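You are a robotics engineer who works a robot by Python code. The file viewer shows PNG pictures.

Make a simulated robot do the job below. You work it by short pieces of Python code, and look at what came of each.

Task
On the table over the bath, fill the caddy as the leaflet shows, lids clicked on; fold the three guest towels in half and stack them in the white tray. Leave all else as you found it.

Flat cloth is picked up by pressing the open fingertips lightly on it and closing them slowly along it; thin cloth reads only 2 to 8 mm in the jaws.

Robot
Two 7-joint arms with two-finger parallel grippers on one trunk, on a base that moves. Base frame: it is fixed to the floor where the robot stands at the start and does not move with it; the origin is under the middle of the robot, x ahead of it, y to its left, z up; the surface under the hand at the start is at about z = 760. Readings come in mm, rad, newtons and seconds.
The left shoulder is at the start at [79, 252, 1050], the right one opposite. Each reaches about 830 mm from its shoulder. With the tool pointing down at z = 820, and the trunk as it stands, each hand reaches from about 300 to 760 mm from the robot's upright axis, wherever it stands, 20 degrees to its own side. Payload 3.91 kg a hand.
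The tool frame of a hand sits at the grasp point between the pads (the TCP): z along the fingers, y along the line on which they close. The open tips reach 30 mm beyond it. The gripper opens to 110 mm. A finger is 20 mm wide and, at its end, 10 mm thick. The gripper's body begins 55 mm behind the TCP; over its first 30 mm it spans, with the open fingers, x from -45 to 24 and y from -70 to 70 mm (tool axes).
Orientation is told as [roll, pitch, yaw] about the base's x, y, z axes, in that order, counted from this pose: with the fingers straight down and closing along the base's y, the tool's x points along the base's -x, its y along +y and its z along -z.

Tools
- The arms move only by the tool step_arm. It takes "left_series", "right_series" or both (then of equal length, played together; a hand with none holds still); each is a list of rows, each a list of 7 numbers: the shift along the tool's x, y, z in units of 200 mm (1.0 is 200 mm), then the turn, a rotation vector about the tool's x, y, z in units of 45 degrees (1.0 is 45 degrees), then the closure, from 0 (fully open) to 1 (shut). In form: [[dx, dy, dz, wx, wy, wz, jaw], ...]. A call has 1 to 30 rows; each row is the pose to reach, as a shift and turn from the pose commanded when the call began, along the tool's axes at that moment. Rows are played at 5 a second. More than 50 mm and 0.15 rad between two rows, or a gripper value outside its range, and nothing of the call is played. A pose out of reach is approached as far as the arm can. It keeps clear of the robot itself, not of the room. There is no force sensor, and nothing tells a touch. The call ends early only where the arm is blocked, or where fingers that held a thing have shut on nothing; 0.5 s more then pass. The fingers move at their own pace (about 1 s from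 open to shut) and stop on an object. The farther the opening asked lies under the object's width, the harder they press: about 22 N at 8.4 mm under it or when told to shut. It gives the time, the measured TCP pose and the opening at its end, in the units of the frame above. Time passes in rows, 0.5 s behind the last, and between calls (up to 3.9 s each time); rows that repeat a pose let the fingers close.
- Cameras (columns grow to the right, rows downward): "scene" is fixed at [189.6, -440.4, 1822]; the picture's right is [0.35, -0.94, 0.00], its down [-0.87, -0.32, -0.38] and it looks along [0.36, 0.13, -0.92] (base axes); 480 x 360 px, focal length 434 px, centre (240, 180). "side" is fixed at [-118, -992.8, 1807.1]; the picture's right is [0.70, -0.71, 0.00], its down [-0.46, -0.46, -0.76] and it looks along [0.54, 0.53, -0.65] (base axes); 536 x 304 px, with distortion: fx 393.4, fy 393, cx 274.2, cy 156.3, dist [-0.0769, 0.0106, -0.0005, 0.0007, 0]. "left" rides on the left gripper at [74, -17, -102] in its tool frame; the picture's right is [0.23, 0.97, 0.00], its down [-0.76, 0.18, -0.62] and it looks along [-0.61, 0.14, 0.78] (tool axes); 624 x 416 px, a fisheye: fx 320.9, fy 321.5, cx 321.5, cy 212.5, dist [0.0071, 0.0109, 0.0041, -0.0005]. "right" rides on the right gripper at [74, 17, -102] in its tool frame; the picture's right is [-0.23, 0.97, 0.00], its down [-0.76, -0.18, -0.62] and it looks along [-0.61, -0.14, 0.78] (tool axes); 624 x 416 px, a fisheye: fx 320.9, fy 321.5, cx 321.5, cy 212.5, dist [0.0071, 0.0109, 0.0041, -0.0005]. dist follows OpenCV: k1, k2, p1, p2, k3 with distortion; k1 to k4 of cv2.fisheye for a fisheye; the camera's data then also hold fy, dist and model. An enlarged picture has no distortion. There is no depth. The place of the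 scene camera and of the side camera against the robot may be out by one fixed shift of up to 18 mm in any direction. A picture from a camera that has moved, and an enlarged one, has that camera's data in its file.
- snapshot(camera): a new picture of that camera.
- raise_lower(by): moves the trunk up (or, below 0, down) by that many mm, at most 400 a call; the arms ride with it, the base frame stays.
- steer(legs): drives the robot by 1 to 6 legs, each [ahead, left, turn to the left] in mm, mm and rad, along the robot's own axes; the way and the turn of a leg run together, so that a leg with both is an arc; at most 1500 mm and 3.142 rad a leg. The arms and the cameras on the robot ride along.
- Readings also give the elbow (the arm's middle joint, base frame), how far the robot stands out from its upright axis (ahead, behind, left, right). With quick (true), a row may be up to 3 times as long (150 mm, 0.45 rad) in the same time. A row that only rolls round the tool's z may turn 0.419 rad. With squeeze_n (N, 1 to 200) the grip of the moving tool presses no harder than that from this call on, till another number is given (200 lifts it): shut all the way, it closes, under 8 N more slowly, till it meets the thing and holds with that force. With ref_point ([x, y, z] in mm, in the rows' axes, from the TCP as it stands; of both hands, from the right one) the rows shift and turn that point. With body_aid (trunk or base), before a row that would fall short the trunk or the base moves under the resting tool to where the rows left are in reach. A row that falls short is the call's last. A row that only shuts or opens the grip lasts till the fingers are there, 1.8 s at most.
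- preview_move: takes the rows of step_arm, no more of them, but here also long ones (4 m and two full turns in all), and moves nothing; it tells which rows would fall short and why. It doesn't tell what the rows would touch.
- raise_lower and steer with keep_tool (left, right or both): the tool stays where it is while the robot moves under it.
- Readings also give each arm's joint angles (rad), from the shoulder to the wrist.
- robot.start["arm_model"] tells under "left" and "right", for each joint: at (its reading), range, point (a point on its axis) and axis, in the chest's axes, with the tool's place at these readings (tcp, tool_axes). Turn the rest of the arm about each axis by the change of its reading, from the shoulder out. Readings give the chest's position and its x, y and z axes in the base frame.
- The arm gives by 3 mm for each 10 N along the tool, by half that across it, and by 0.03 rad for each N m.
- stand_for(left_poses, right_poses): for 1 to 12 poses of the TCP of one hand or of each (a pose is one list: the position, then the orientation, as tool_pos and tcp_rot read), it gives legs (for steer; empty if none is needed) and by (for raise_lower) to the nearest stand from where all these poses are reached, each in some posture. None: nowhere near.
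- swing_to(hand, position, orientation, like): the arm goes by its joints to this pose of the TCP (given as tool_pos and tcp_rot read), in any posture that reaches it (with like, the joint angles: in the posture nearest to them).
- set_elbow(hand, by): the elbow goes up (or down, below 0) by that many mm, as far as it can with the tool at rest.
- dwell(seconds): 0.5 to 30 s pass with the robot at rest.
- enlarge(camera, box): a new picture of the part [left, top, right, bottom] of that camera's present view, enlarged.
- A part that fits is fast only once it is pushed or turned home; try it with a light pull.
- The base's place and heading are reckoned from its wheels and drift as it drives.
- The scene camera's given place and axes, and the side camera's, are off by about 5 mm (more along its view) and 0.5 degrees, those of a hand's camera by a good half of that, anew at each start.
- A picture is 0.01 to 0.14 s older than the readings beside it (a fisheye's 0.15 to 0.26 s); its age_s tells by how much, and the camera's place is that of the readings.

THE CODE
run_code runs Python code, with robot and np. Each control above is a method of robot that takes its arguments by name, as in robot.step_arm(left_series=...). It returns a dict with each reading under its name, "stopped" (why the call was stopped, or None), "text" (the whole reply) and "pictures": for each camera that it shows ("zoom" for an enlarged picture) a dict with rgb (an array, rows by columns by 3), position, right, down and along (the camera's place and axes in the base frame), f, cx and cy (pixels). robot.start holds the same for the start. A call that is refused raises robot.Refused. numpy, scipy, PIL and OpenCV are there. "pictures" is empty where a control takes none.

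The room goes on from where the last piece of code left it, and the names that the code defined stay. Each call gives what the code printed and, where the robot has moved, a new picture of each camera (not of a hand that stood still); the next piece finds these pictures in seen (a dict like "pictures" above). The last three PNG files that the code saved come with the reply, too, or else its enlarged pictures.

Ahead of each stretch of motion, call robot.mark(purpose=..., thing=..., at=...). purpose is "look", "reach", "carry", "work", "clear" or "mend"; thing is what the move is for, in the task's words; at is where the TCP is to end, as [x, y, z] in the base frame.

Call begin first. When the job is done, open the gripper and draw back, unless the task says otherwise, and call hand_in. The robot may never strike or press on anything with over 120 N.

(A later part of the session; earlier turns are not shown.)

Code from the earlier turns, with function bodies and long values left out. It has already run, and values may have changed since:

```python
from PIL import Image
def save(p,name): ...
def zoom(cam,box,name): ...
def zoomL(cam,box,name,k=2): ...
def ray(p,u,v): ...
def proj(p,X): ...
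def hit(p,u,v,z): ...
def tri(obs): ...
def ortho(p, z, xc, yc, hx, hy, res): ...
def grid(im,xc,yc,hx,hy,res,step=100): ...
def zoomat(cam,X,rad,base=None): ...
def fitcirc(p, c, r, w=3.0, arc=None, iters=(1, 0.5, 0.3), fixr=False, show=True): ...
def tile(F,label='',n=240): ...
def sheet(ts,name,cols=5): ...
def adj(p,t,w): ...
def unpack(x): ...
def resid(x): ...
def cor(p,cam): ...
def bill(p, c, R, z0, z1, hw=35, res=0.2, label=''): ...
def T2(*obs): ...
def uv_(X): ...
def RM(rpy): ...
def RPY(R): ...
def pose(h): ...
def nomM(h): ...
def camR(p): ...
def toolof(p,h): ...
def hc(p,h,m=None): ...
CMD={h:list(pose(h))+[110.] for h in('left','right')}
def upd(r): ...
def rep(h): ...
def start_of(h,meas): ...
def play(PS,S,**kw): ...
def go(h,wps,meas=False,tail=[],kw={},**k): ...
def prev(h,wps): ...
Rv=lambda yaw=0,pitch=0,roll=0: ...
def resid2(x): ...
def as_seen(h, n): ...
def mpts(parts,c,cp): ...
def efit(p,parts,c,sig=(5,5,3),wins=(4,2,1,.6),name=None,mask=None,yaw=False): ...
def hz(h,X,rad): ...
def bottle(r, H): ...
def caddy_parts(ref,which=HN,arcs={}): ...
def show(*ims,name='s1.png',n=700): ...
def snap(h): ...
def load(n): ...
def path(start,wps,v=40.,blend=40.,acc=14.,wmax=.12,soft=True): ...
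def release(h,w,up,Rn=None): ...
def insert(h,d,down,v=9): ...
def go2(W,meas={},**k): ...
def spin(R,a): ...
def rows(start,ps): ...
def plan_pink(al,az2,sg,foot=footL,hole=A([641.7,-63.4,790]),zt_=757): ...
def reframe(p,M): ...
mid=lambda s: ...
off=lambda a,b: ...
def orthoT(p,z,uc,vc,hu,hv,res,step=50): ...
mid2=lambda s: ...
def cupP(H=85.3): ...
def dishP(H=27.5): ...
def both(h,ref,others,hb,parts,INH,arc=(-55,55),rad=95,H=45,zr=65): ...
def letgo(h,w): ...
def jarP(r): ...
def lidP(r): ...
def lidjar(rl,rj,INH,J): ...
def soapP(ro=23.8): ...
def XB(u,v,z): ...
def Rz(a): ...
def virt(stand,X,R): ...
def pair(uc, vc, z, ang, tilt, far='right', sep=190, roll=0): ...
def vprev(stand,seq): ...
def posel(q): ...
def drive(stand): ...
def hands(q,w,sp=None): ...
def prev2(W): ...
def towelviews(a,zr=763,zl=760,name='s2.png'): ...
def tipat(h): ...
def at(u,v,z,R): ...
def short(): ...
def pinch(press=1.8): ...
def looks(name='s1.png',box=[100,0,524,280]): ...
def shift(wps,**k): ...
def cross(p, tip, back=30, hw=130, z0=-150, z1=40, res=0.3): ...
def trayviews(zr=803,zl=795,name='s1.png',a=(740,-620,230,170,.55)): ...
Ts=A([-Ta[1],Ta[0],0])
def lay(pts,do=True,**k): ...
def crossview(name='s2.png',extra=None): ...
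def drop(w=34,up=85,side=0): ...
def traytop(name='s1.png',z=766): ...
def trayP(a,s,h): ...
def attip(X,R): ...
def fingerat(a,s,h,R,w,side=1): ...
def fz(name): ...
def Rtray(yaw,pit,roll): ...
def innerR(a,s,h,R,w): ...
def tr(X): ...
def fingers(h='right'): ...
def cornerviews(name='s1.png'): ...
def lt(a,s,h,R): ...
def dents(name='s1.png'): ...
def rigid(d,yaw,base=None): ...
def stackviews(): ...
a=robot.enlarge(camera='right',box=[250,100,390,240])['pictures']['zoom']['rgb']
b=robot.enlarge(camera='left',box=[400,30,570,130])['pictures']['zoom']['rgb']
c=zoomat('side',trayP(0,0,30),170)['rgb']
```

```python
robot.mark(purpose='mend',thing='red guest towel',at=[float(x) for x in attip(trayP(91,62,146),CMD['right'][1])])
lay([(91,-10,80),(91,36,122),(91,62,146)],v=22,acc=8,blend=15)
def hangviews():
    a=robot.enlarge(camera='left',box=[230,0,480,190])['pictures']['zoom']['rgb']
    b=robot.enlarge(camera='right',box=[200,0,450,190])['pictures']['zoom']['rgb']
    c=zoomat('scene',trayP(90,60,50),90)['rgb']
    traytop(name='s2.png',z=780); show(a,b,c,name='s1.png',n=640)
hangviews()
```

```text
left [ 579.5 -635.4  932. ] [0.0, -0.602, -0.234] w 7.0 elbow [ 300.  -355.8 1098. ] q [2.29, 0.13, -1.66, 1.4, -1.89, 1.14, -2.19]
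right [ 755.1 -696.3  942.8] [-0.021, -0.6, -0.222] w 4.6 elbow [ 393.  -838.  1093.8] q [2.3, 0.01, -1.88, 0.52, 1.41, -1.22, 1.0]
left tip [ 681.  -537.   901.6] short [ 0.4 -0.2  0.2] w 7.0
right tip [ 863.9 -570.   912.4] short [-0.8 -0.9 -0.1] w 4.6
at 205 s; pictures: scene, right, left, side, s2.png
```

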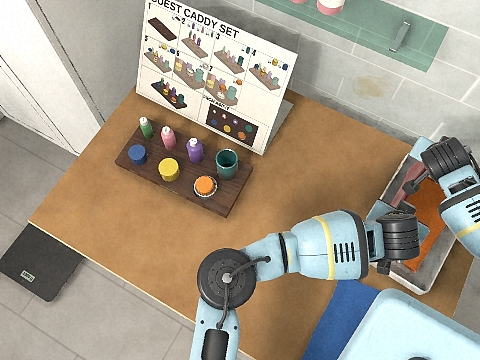

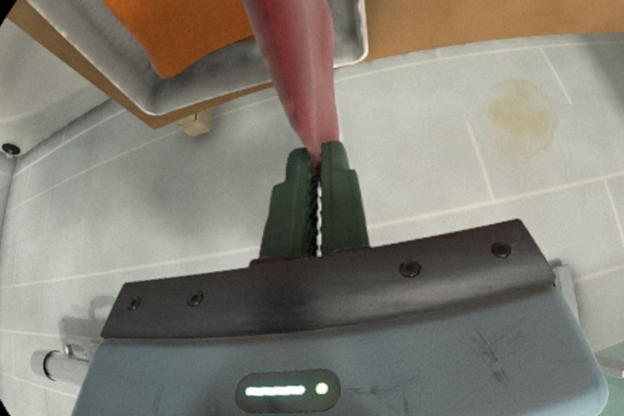

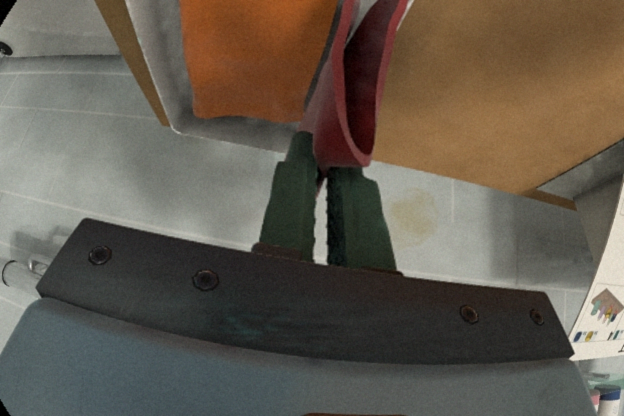

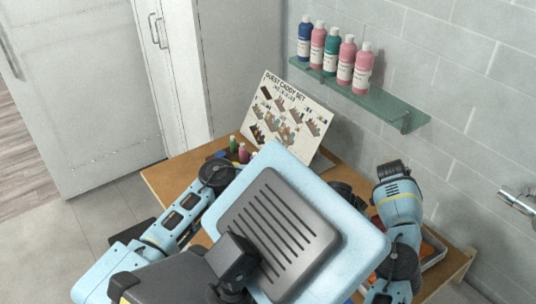

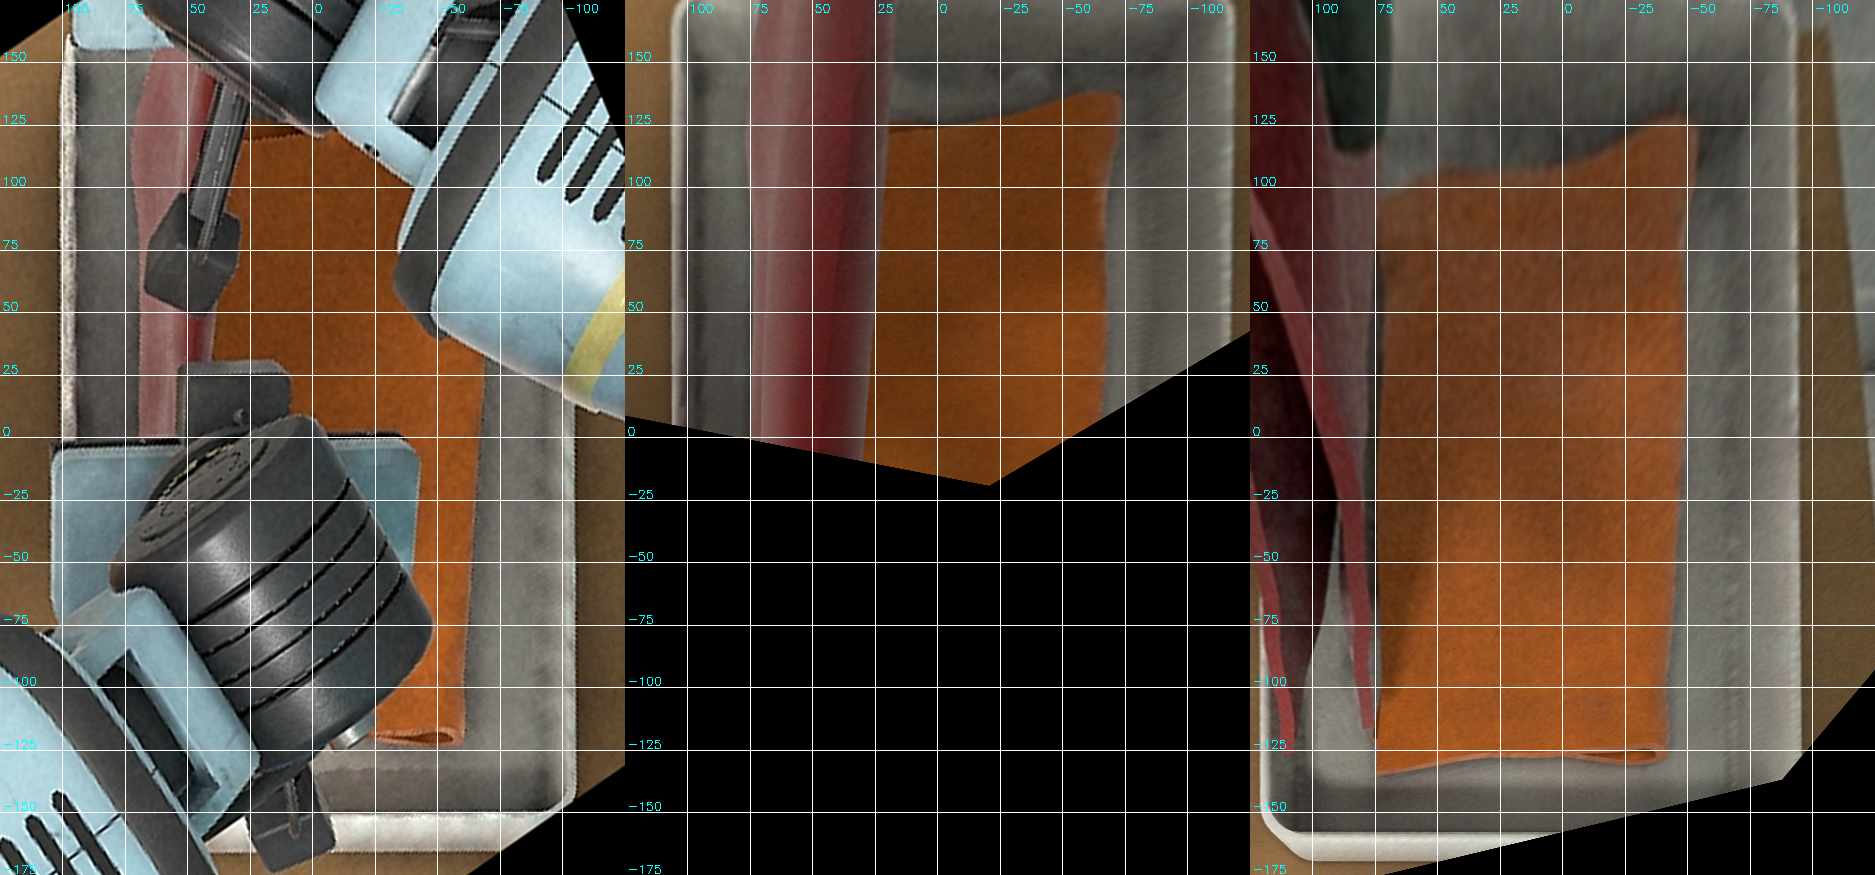

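```python
robot.mark(purpose='carry',thing='red guest towel',at=[float(x) for x in attip(trayP(91,-46,30),CMD['right'][1])])
lay([(91,70,130),(91,84,115,8)],v=14,acc=8,blend=8)
def hangviews():
    a=robot.enlarge(camera='left',box=[280,0,480,150])['pictures']['zoom']['rgb']
    c=zoomat('scene',trayP(90,70,40),80)['rgb']
    traytop(name='s2.png',z=772); b=np.array(Image.open('s2.png')); show(a,c,name='s1.png',n=700)
hangviews()
```

```text
left [ 584.5 -614.4  901.5] [0.0, -0.601, -0.234] w 7.0 elbow [ 297.9 -341.2 1081. ] q [2.25, 0.17, -1.69, 1.41, -1.93, 1.09, -2.2]
right [ 758.6 -680.2  915.6] [-0.021, -0.599, -0.222] w 4.6 elbow [ 375.1 -783.1 1062.1] q [2.2, -0.17, -1.78, 0.18, 1.34, -1.18, 0.85]
left tip [ 682.6 -515.4  871.1] short [-0.1 -0.5  0.7] w 7.0
right tip [ 864.8 -553.5  885.2] short [-2.8 -6.1  3.7] w 4.6
at 206 s; pictures: scene, right, left, side, s2.png, s1.png
```

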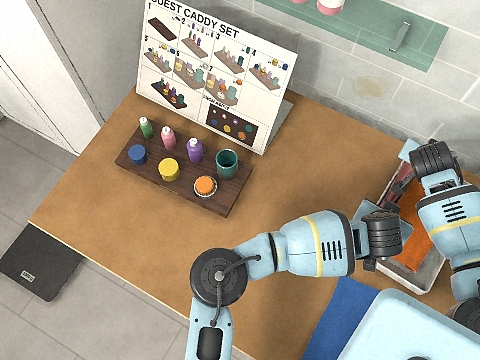

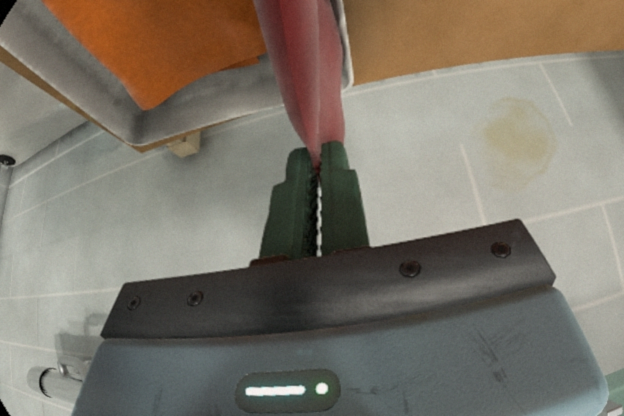

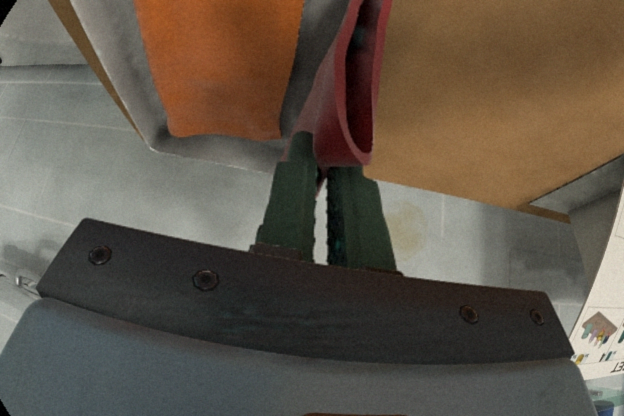

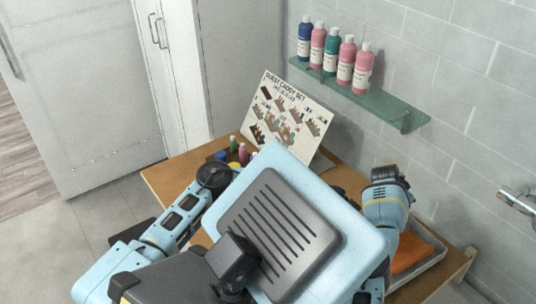

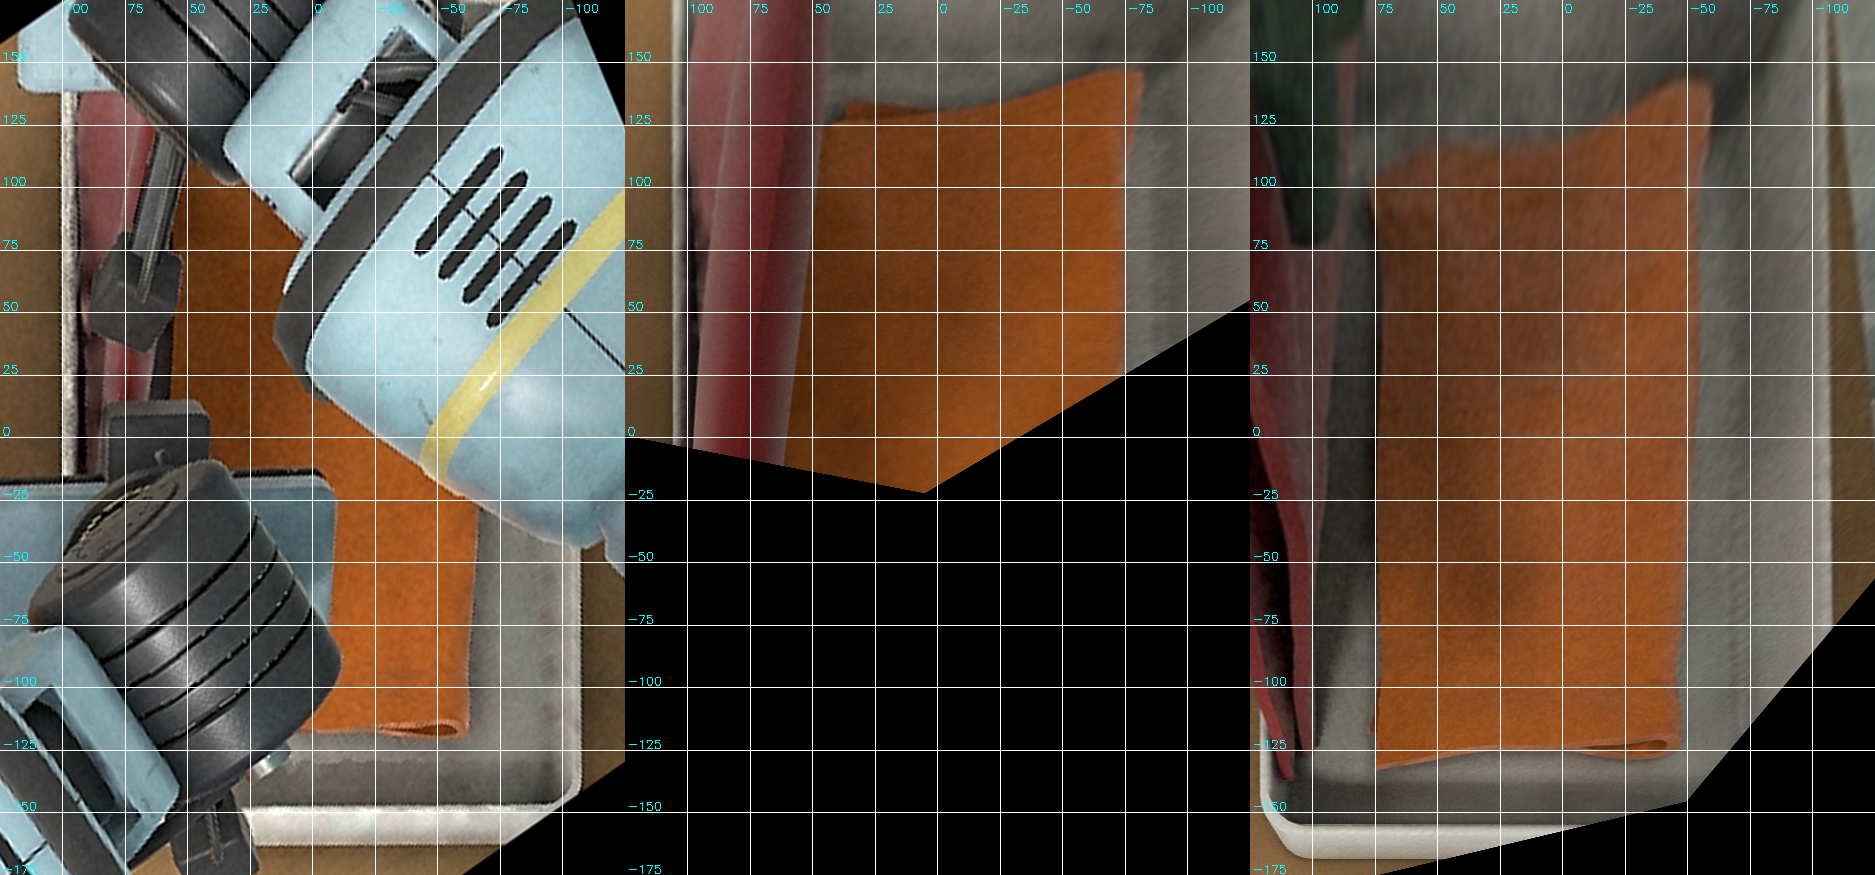

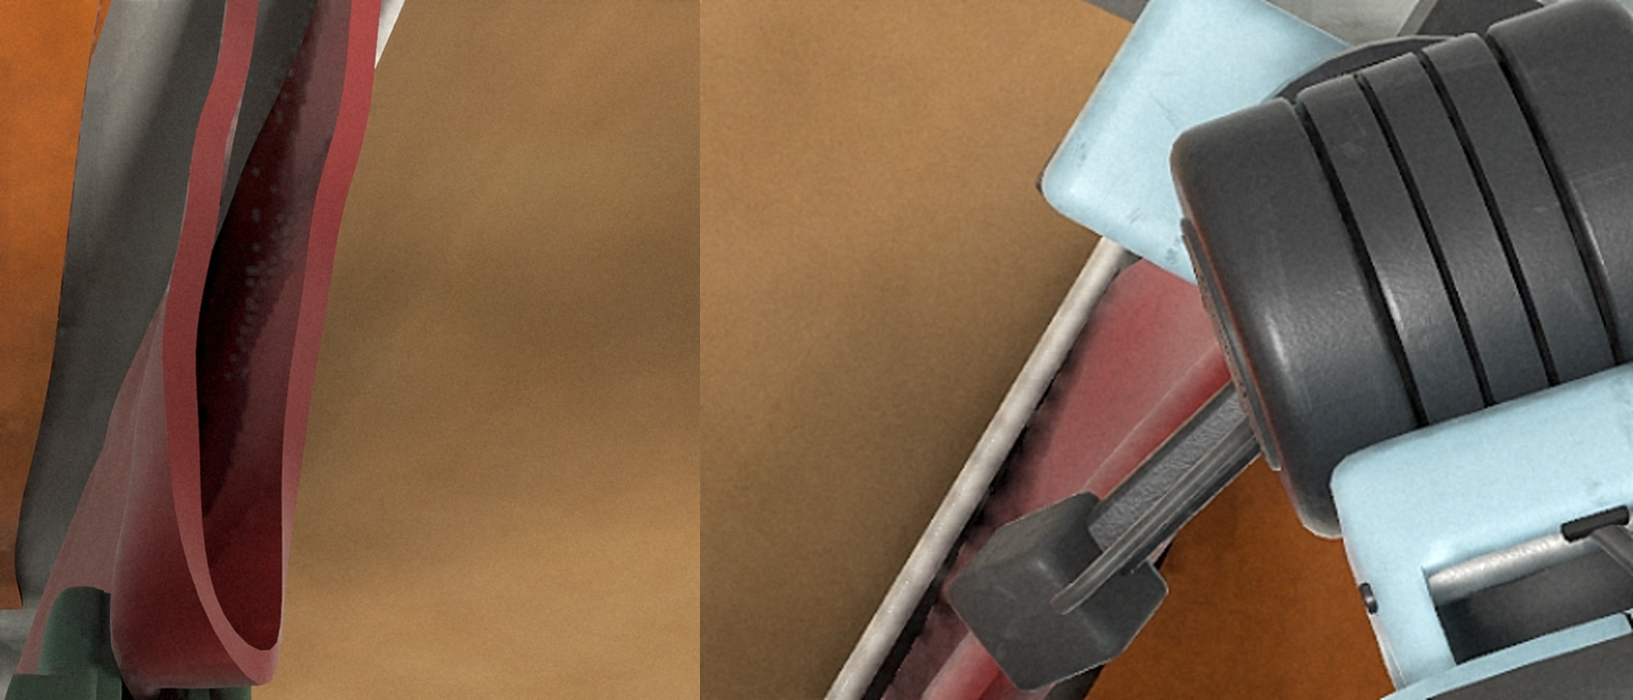

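```python
lay([(89,76,113,6),(90,66,105,8),(90,56,93),(90,42,72),(90,18,53)],v=12,acc=8,blend=6)
stackviews()
```

```text
left [ 567.3 -677.8  839.3] [0.0, -0.601, -0.236] w 7.0 elbow [ 309.8 -390.  1049.2] q [2.15, 0.02, -1.75, 1.36, -2.06, 1.06, -2.05]
right [ 740.9 -743.6  853.3] [-0.016, -0.599, -0.225] w 4.6 elbow [ 407.9 -918.  1059. ] q [2.2, 0.25, -1.85, 0.9, 1.2, -1.15, 1.22]
left tip [ 675.6 -580.8  808.9] short [ 0.2 -0.2  0.5] w 7.0
right tip [ 857.3 -618.8  822.9] short [-3.  -5.8  3.4] w 4.6
at 209 s; pictures: scene, right, left, side, s2.png, s1.png
```

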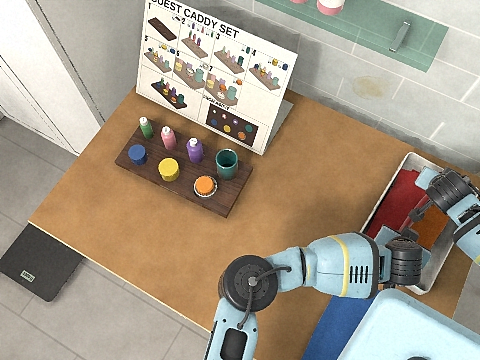

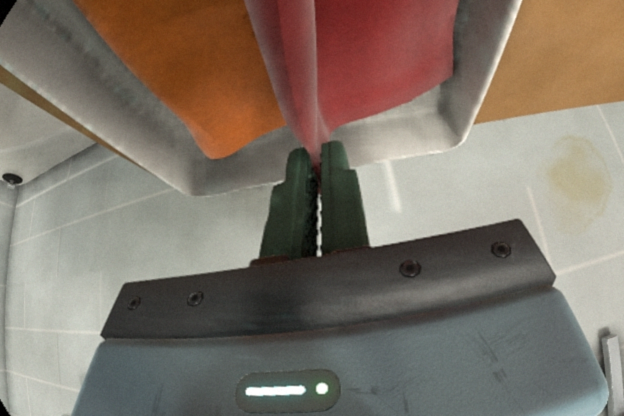

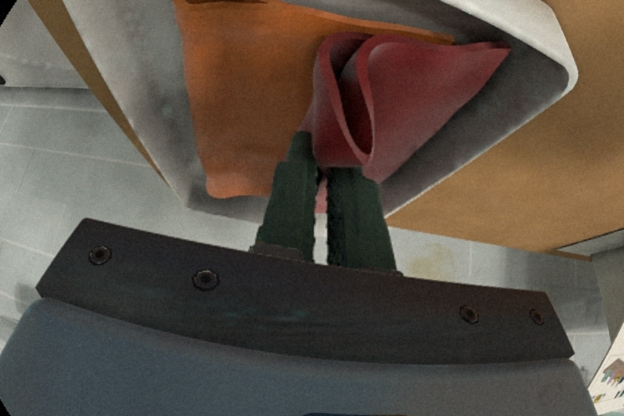

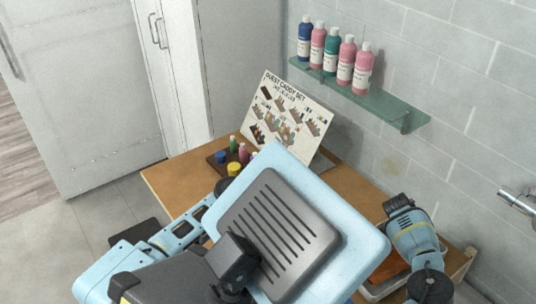

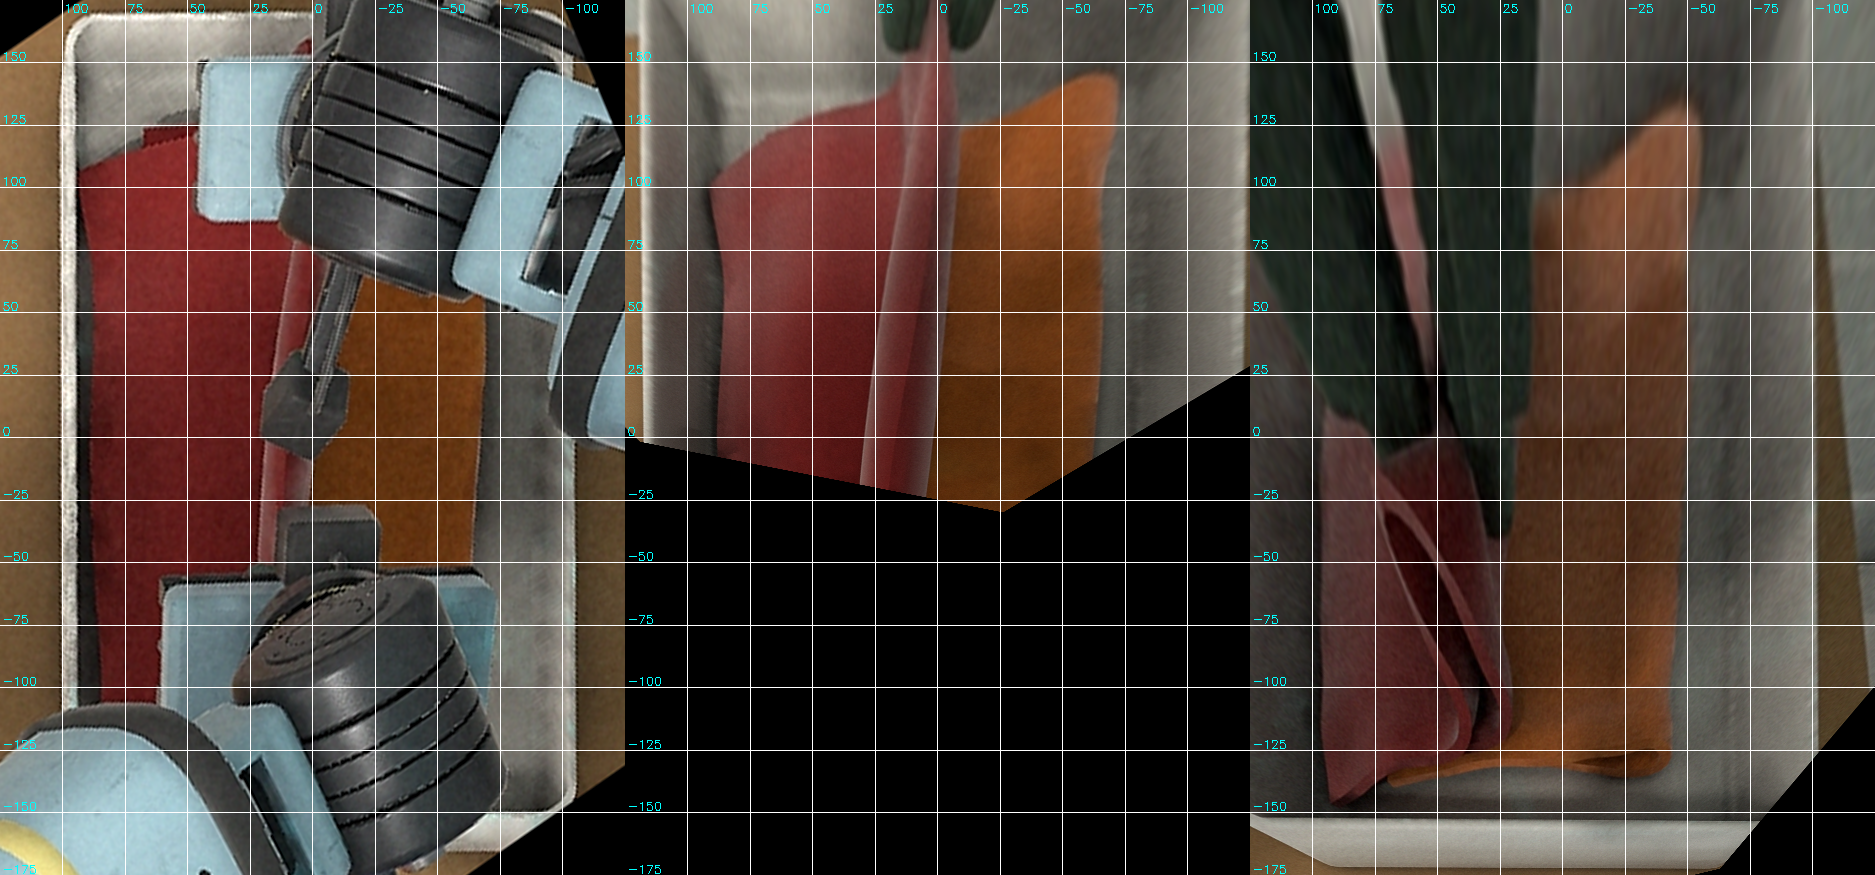

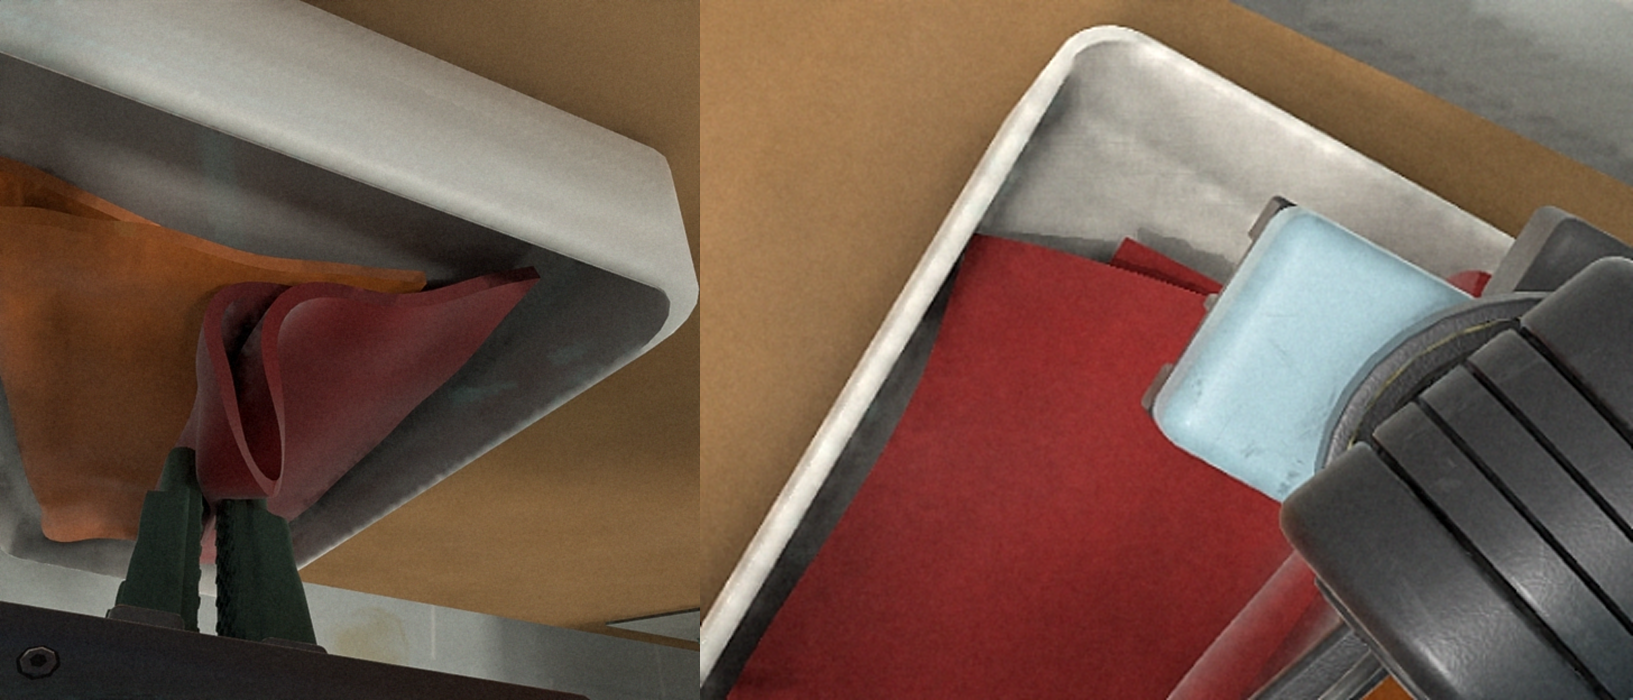

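```python
CMD['right'][0]=pose('right')[0]
def both(pts,da=-186.2,ds=14.3,dh=-11.1):
    return {h:[(attip(trayP(p[0]+(da if h=='left' else 0),p[1]+(ds if h=='left' else 0),p[2]+(dh if h=='left' else 0)),CMD[h][1]),CMD[h][1],0)+tuple(p[3:]) for p in pts] for h in CMD}
W=both([(92,-14,44),(94,-49,33,10)])
prev2(W)
go2(W,v=13,acc=8,blend=8); short(); stackviews()
```

```text
every row is in reach
left [ 554.7 -744.1  819.6] [0.001, -0.602, -0.237] w 7.0 elbow [ 310.9 -449.9 1035. ] q [2.11, -0.16, -1.77, 1.23, -2.09, 1.07, -1.99]
right [ 730.9 -803.6  829.7] [-0.016, -0.599, -0.225] w 4.5 elbow [ 404.  -978.  1055.8] q [2.19, 0.43, -1.89, 1.1, 1.15, -1.1, 1.28]
left tip [ 673.6 -648.2  789.2] short [ 0.5 -0.6  0.8] w 7.0
right tip [ 856.8 -679.6  799.3] short [-0.   0.  -0.2] w 4.5
at 211 s; pictures: scene, right, left, side, s2.png, s1.png
```

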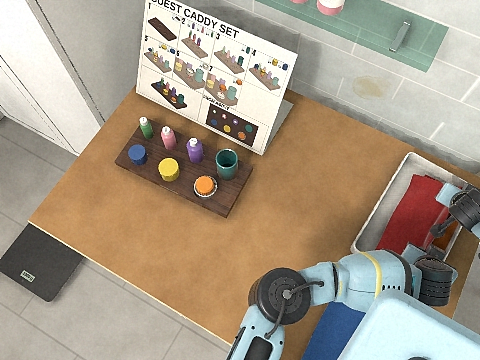

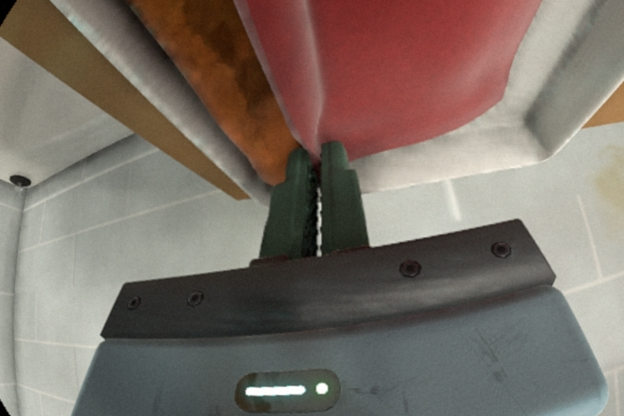

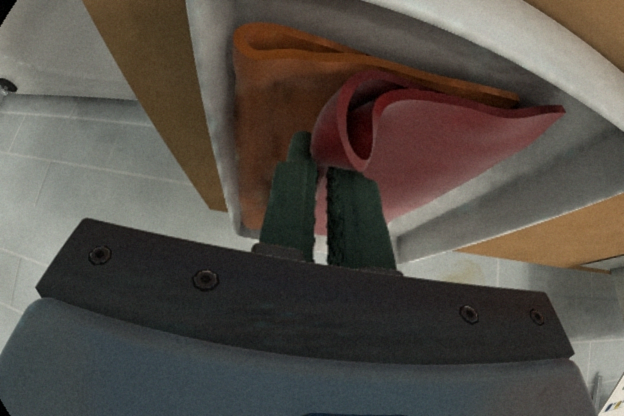

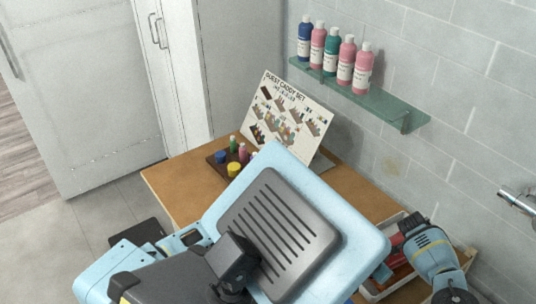

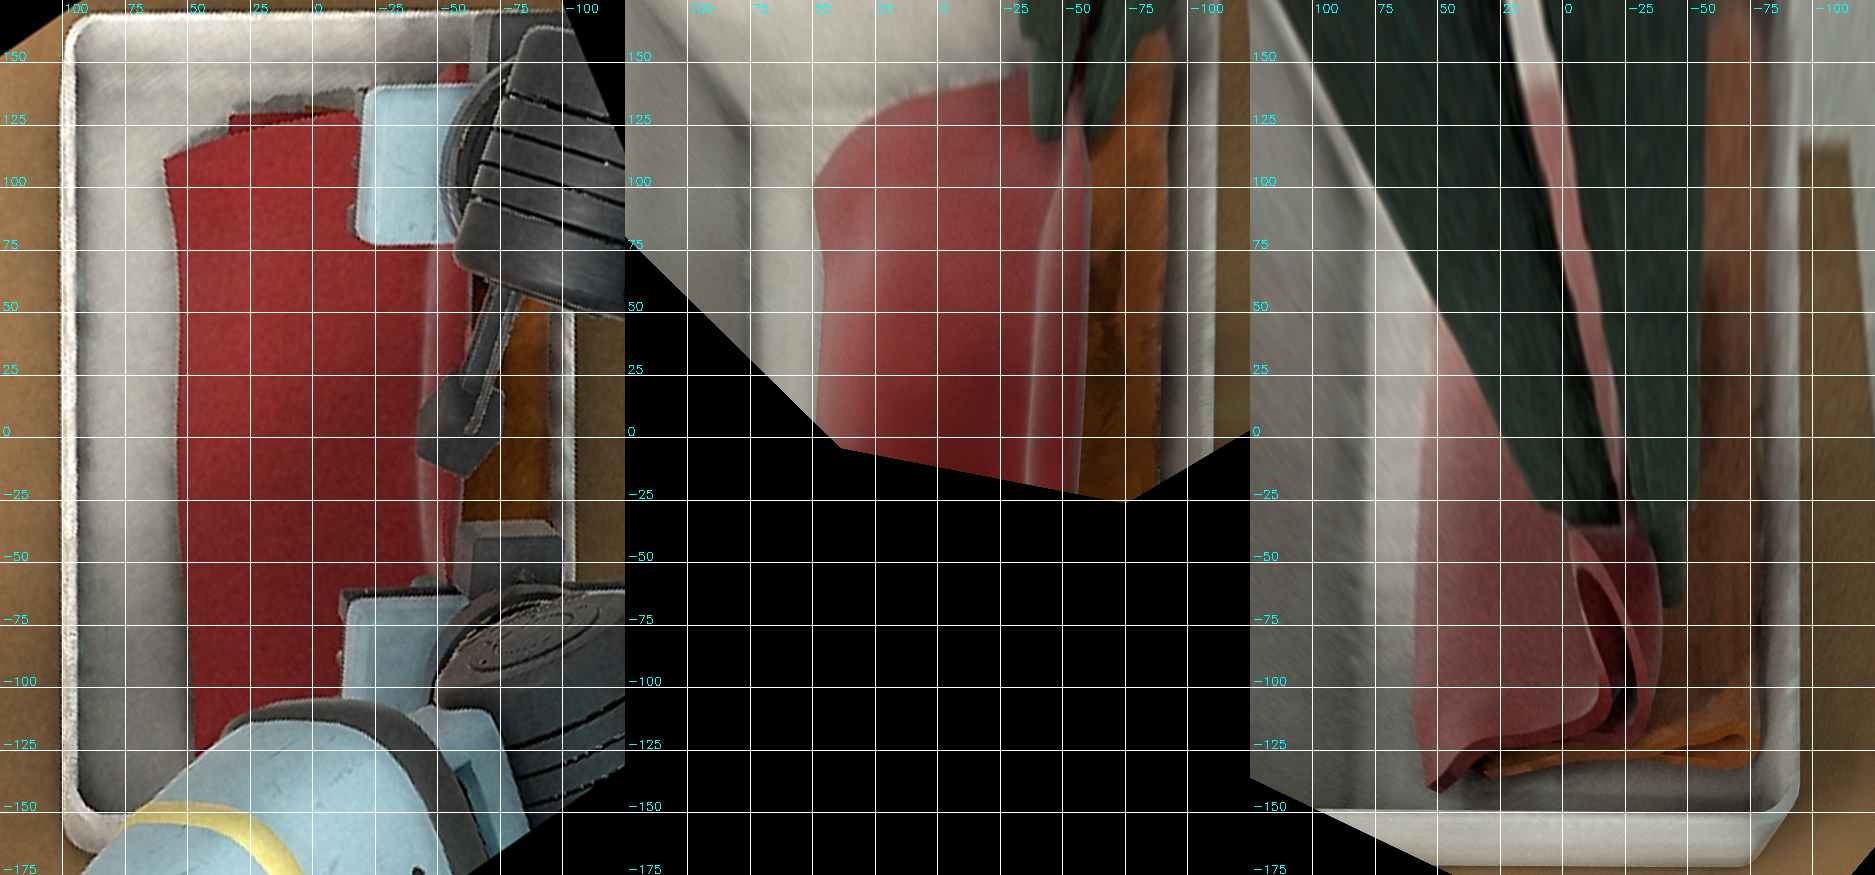

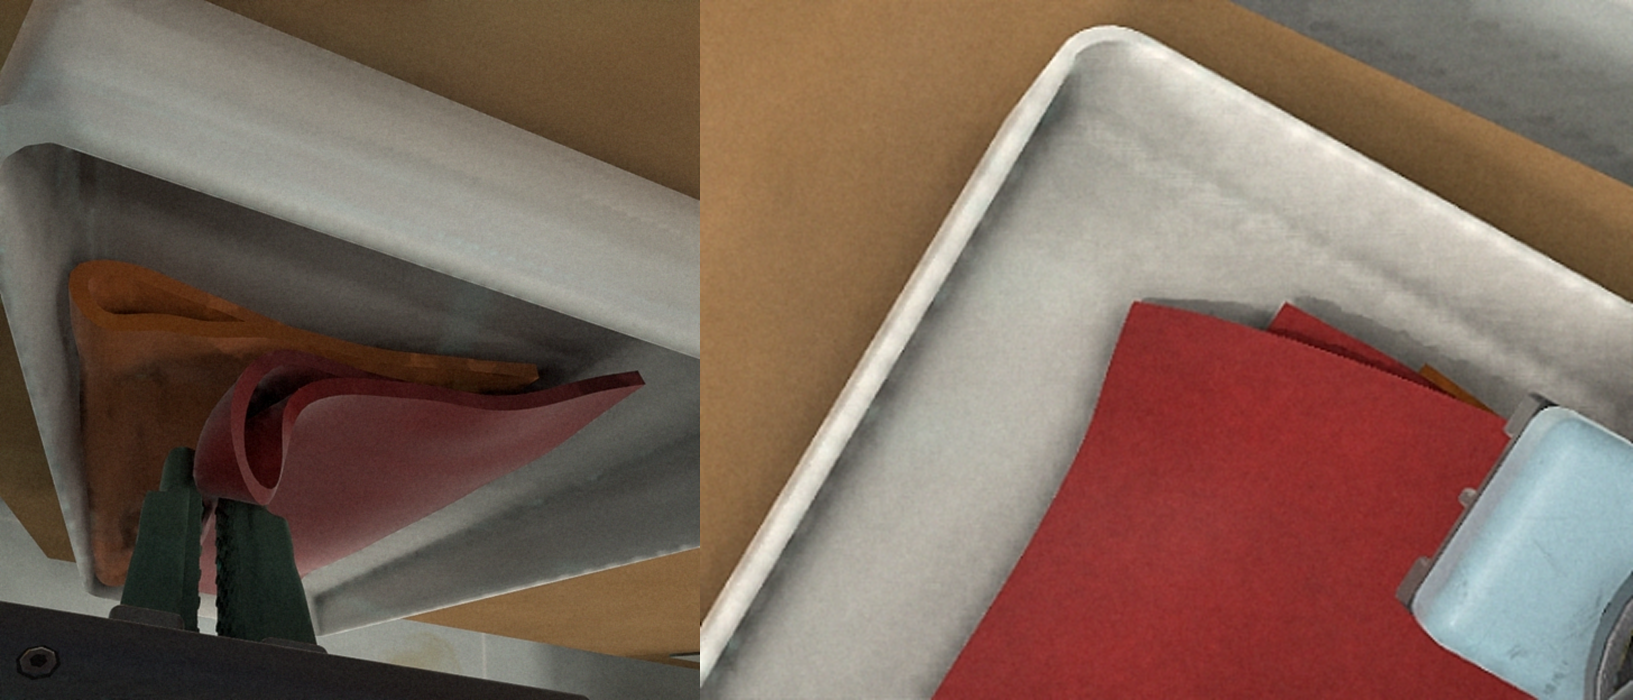

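```python
W=both([(94,-60,52),(94,-76,42,8)])
prev2(W)
robot.mark(purpose='carry',thing='red guest towel',at=[float(x) for x in W['right'][-1][0]])
go2(W,v=11,acc=8,blend=6); short(); stackviews()
```

```text
every row is in reach
left [ 547.9 -770.1  828.4] [0.001, -0.602, -0.237] w 7.0 elbow [ 309. -472. 1038.] q [2.12, -0.22, -1.76, 1.18, -2.08, 1.1, -1.98]
right [ 724.  -829.4  838.4] [-0.017, -0.599, -0.225] w 4.6 elbow [  397.9 -1005.   1067. ] q [2.23, 0.51, -1.91, 1.19, 1.16, -1.1, 1.29]
left tip [ 671. -675.  798.] short [ 0.5 -0.5  0.6] w 7.0
right tip [ 854.1 -706.2  808. ] short [-0.1  0.4 -0.5] w 4.6
at 213 s; pictures: scene, right, left, side, s2.png, s1.png
```

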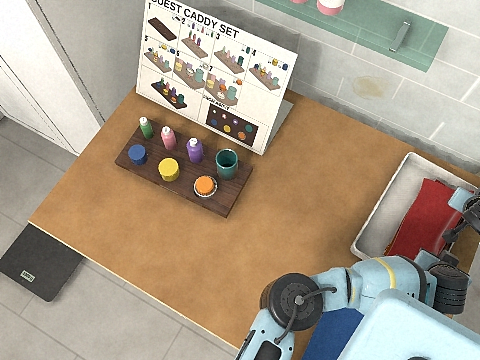

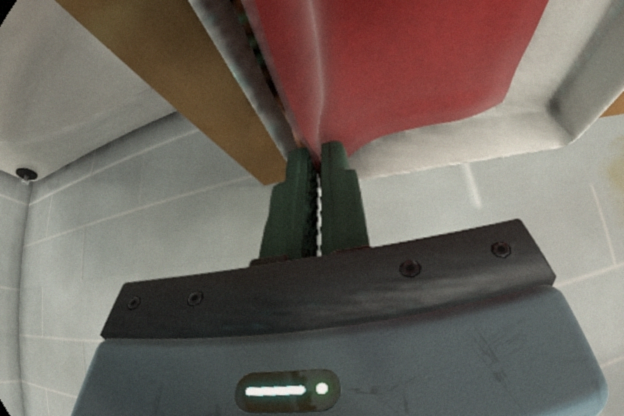

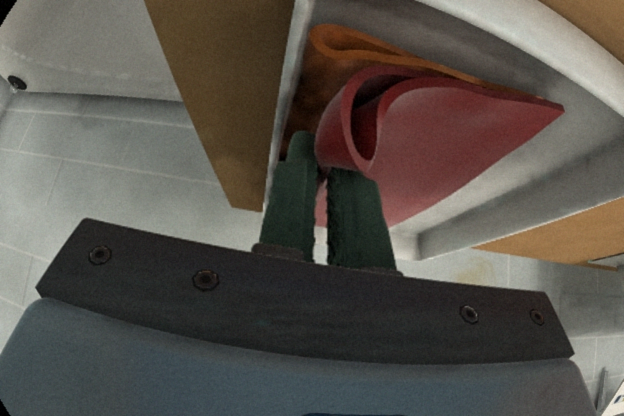

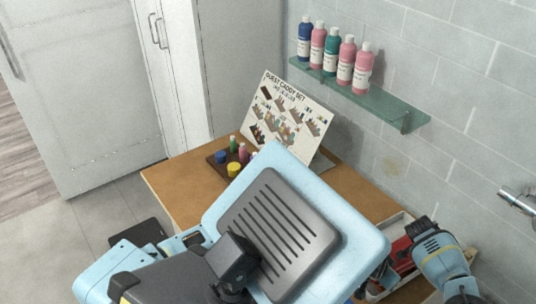

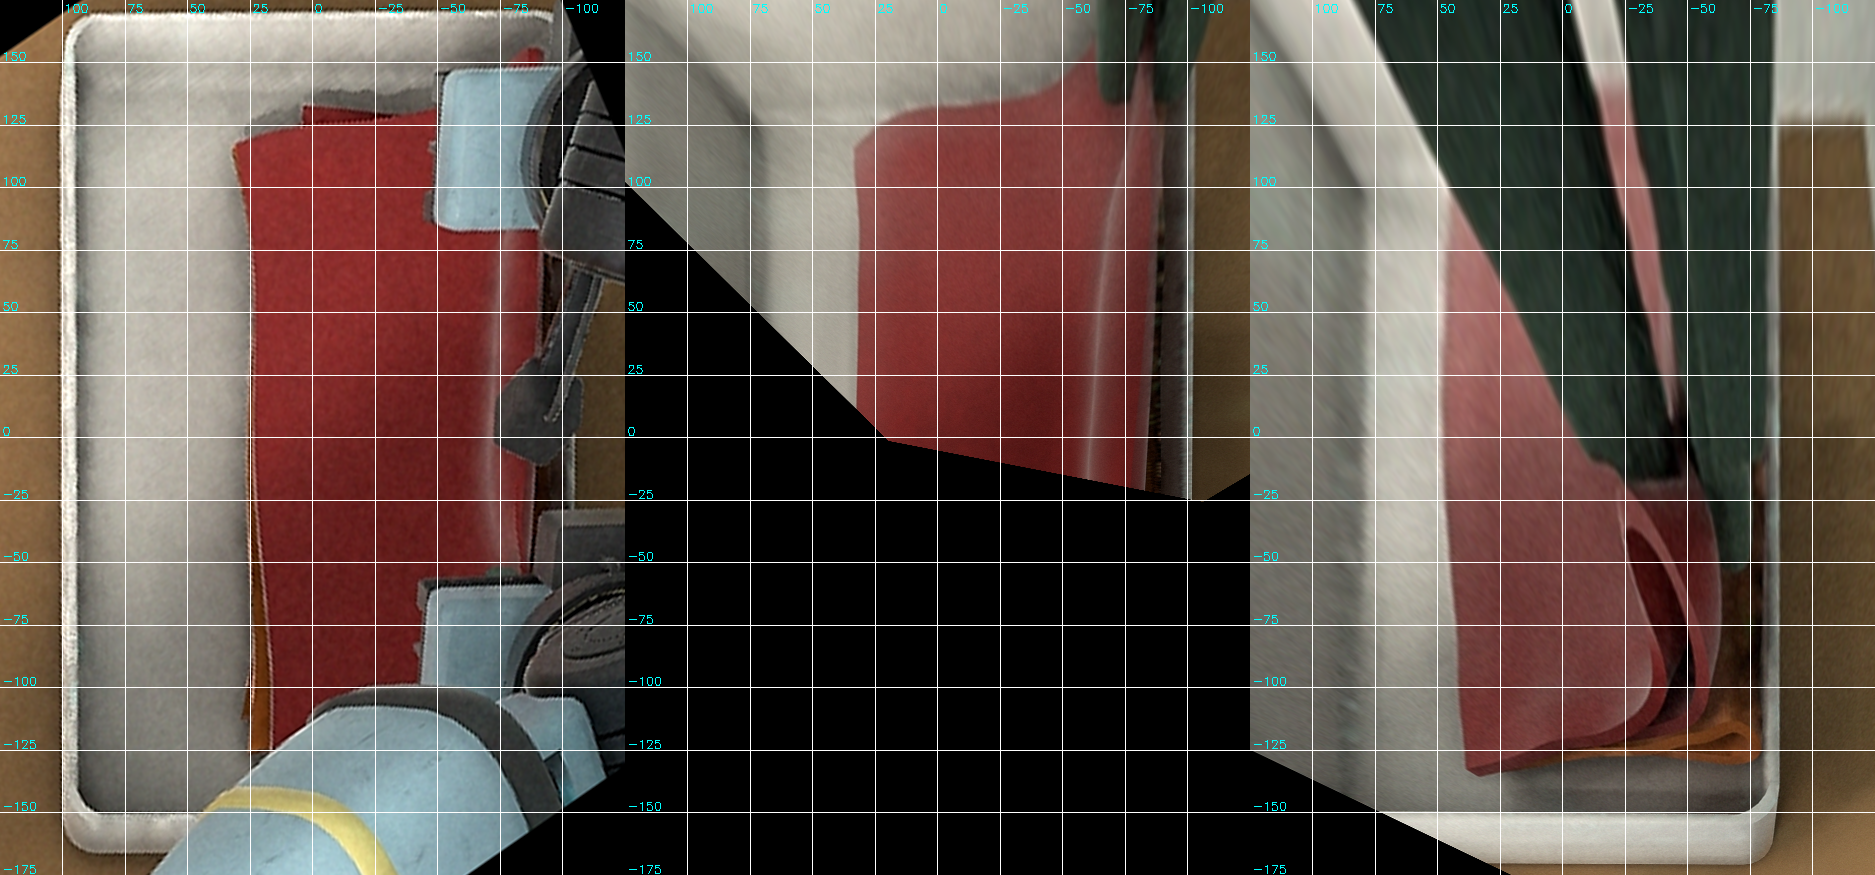

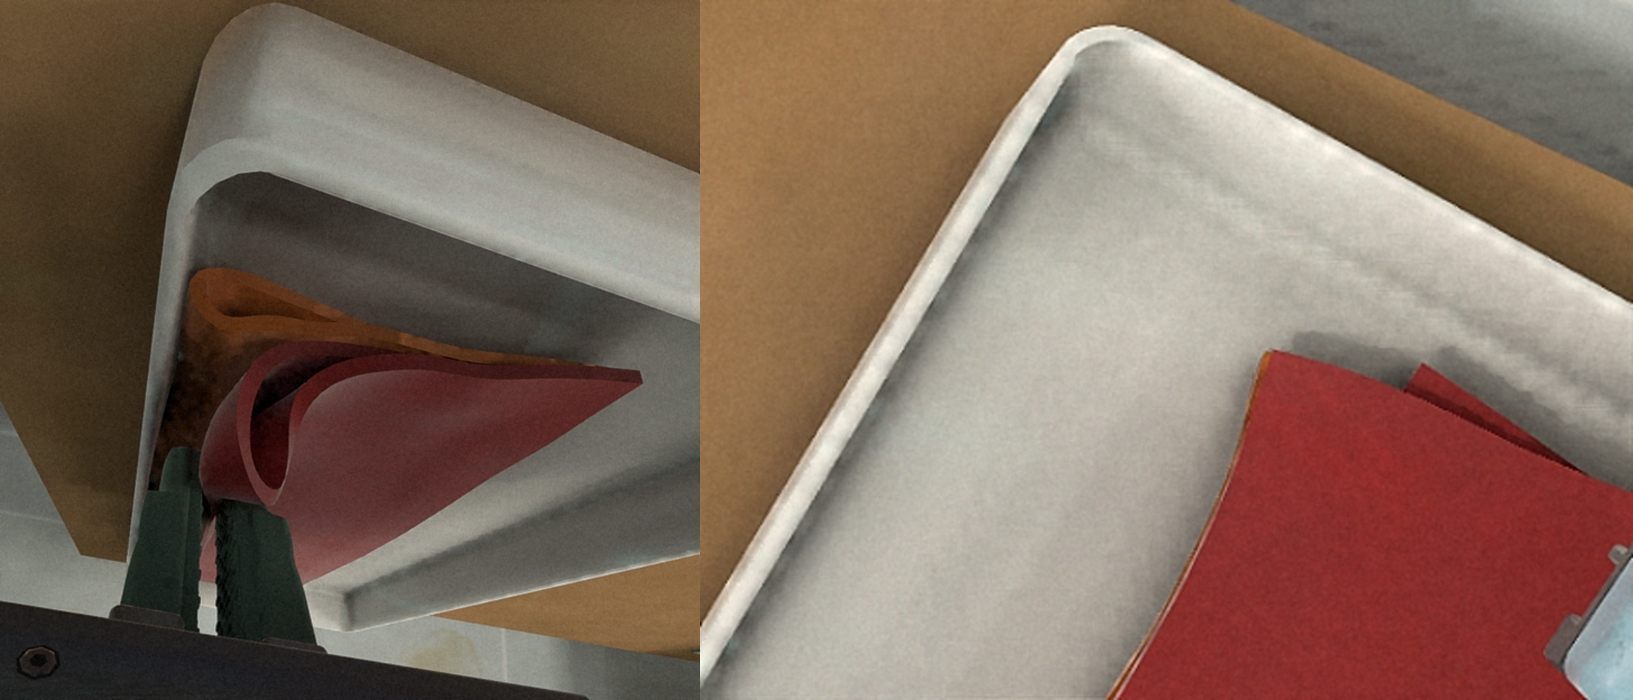

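```python
W=both([(94,-70,33),(94,-68,22.5,6)])
robot.mark(purpose='carry',thing='red guest towel',at=[float(x) for x in attip(trayP(94,-42,24),CMD['right'][1])])
go2(W,v=10,blend=3); short()
sh={h:pose(h)[0][2]-CMD[h][0][2] for h in CMD}
if min(sh.values())>0.6:
    go2({h:[(CMD[h][0]+Ts*27+[0,0,max(0,sh[h]-1.6)],CMD[h][1],0)] for h in CMD},v=8); short()
stackviews()
```

```text
left [ 549.5 -762.   809.6] [0.002, -0.605, -0.237] w 7.0 elbow [ 309. -467. 1028.] q [2.09, -0.21, -1.78, 1.19, -2.11, 1.07, -1.97]
right [ 725.5 -822.2  820.2] [-0.018, -0.6, -0.225] w 4.5 elbow [ 401.  -995.9 1055.1] q [2.19, 0.48, -1.91, 1.16, 1.13, -1.08, 1.3]
left tip [ 671.4 -666.7  779.2] short [ 0.1 -0.1  1.3] w 7.0
right tip [ 854.5 -698.9  789.8] short [-0.7 -0.2  0.8] w 4.5
left [ 556.3 -736.6  809.5] [0.0, -0.604, -0.237] w 7.2 elbow [ 311.  -444.  1030.1] q [2.1, -0.14, -1.79, 1.24, -2.11, 1.05, -1.98]
right [ 732.2 -796.9  819.7] [-0.018, -0.599, -0.225] w 4.5 elbow [ 405.  -969.  1050.1] q [2.17, 0.4, -1.89, 1.07, 1.14, -1.09, 1.28]
left tip [ 674.  -640.6  779.1] short [ 0.1 -0.9  1.2] w 7.2
right tip [ 857.1 -672.9  789.3] short [-0.7 -1.   0.3] w 4.5
at 215 s; pictures: scene, right, left, side, s2.png, s1.png
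```

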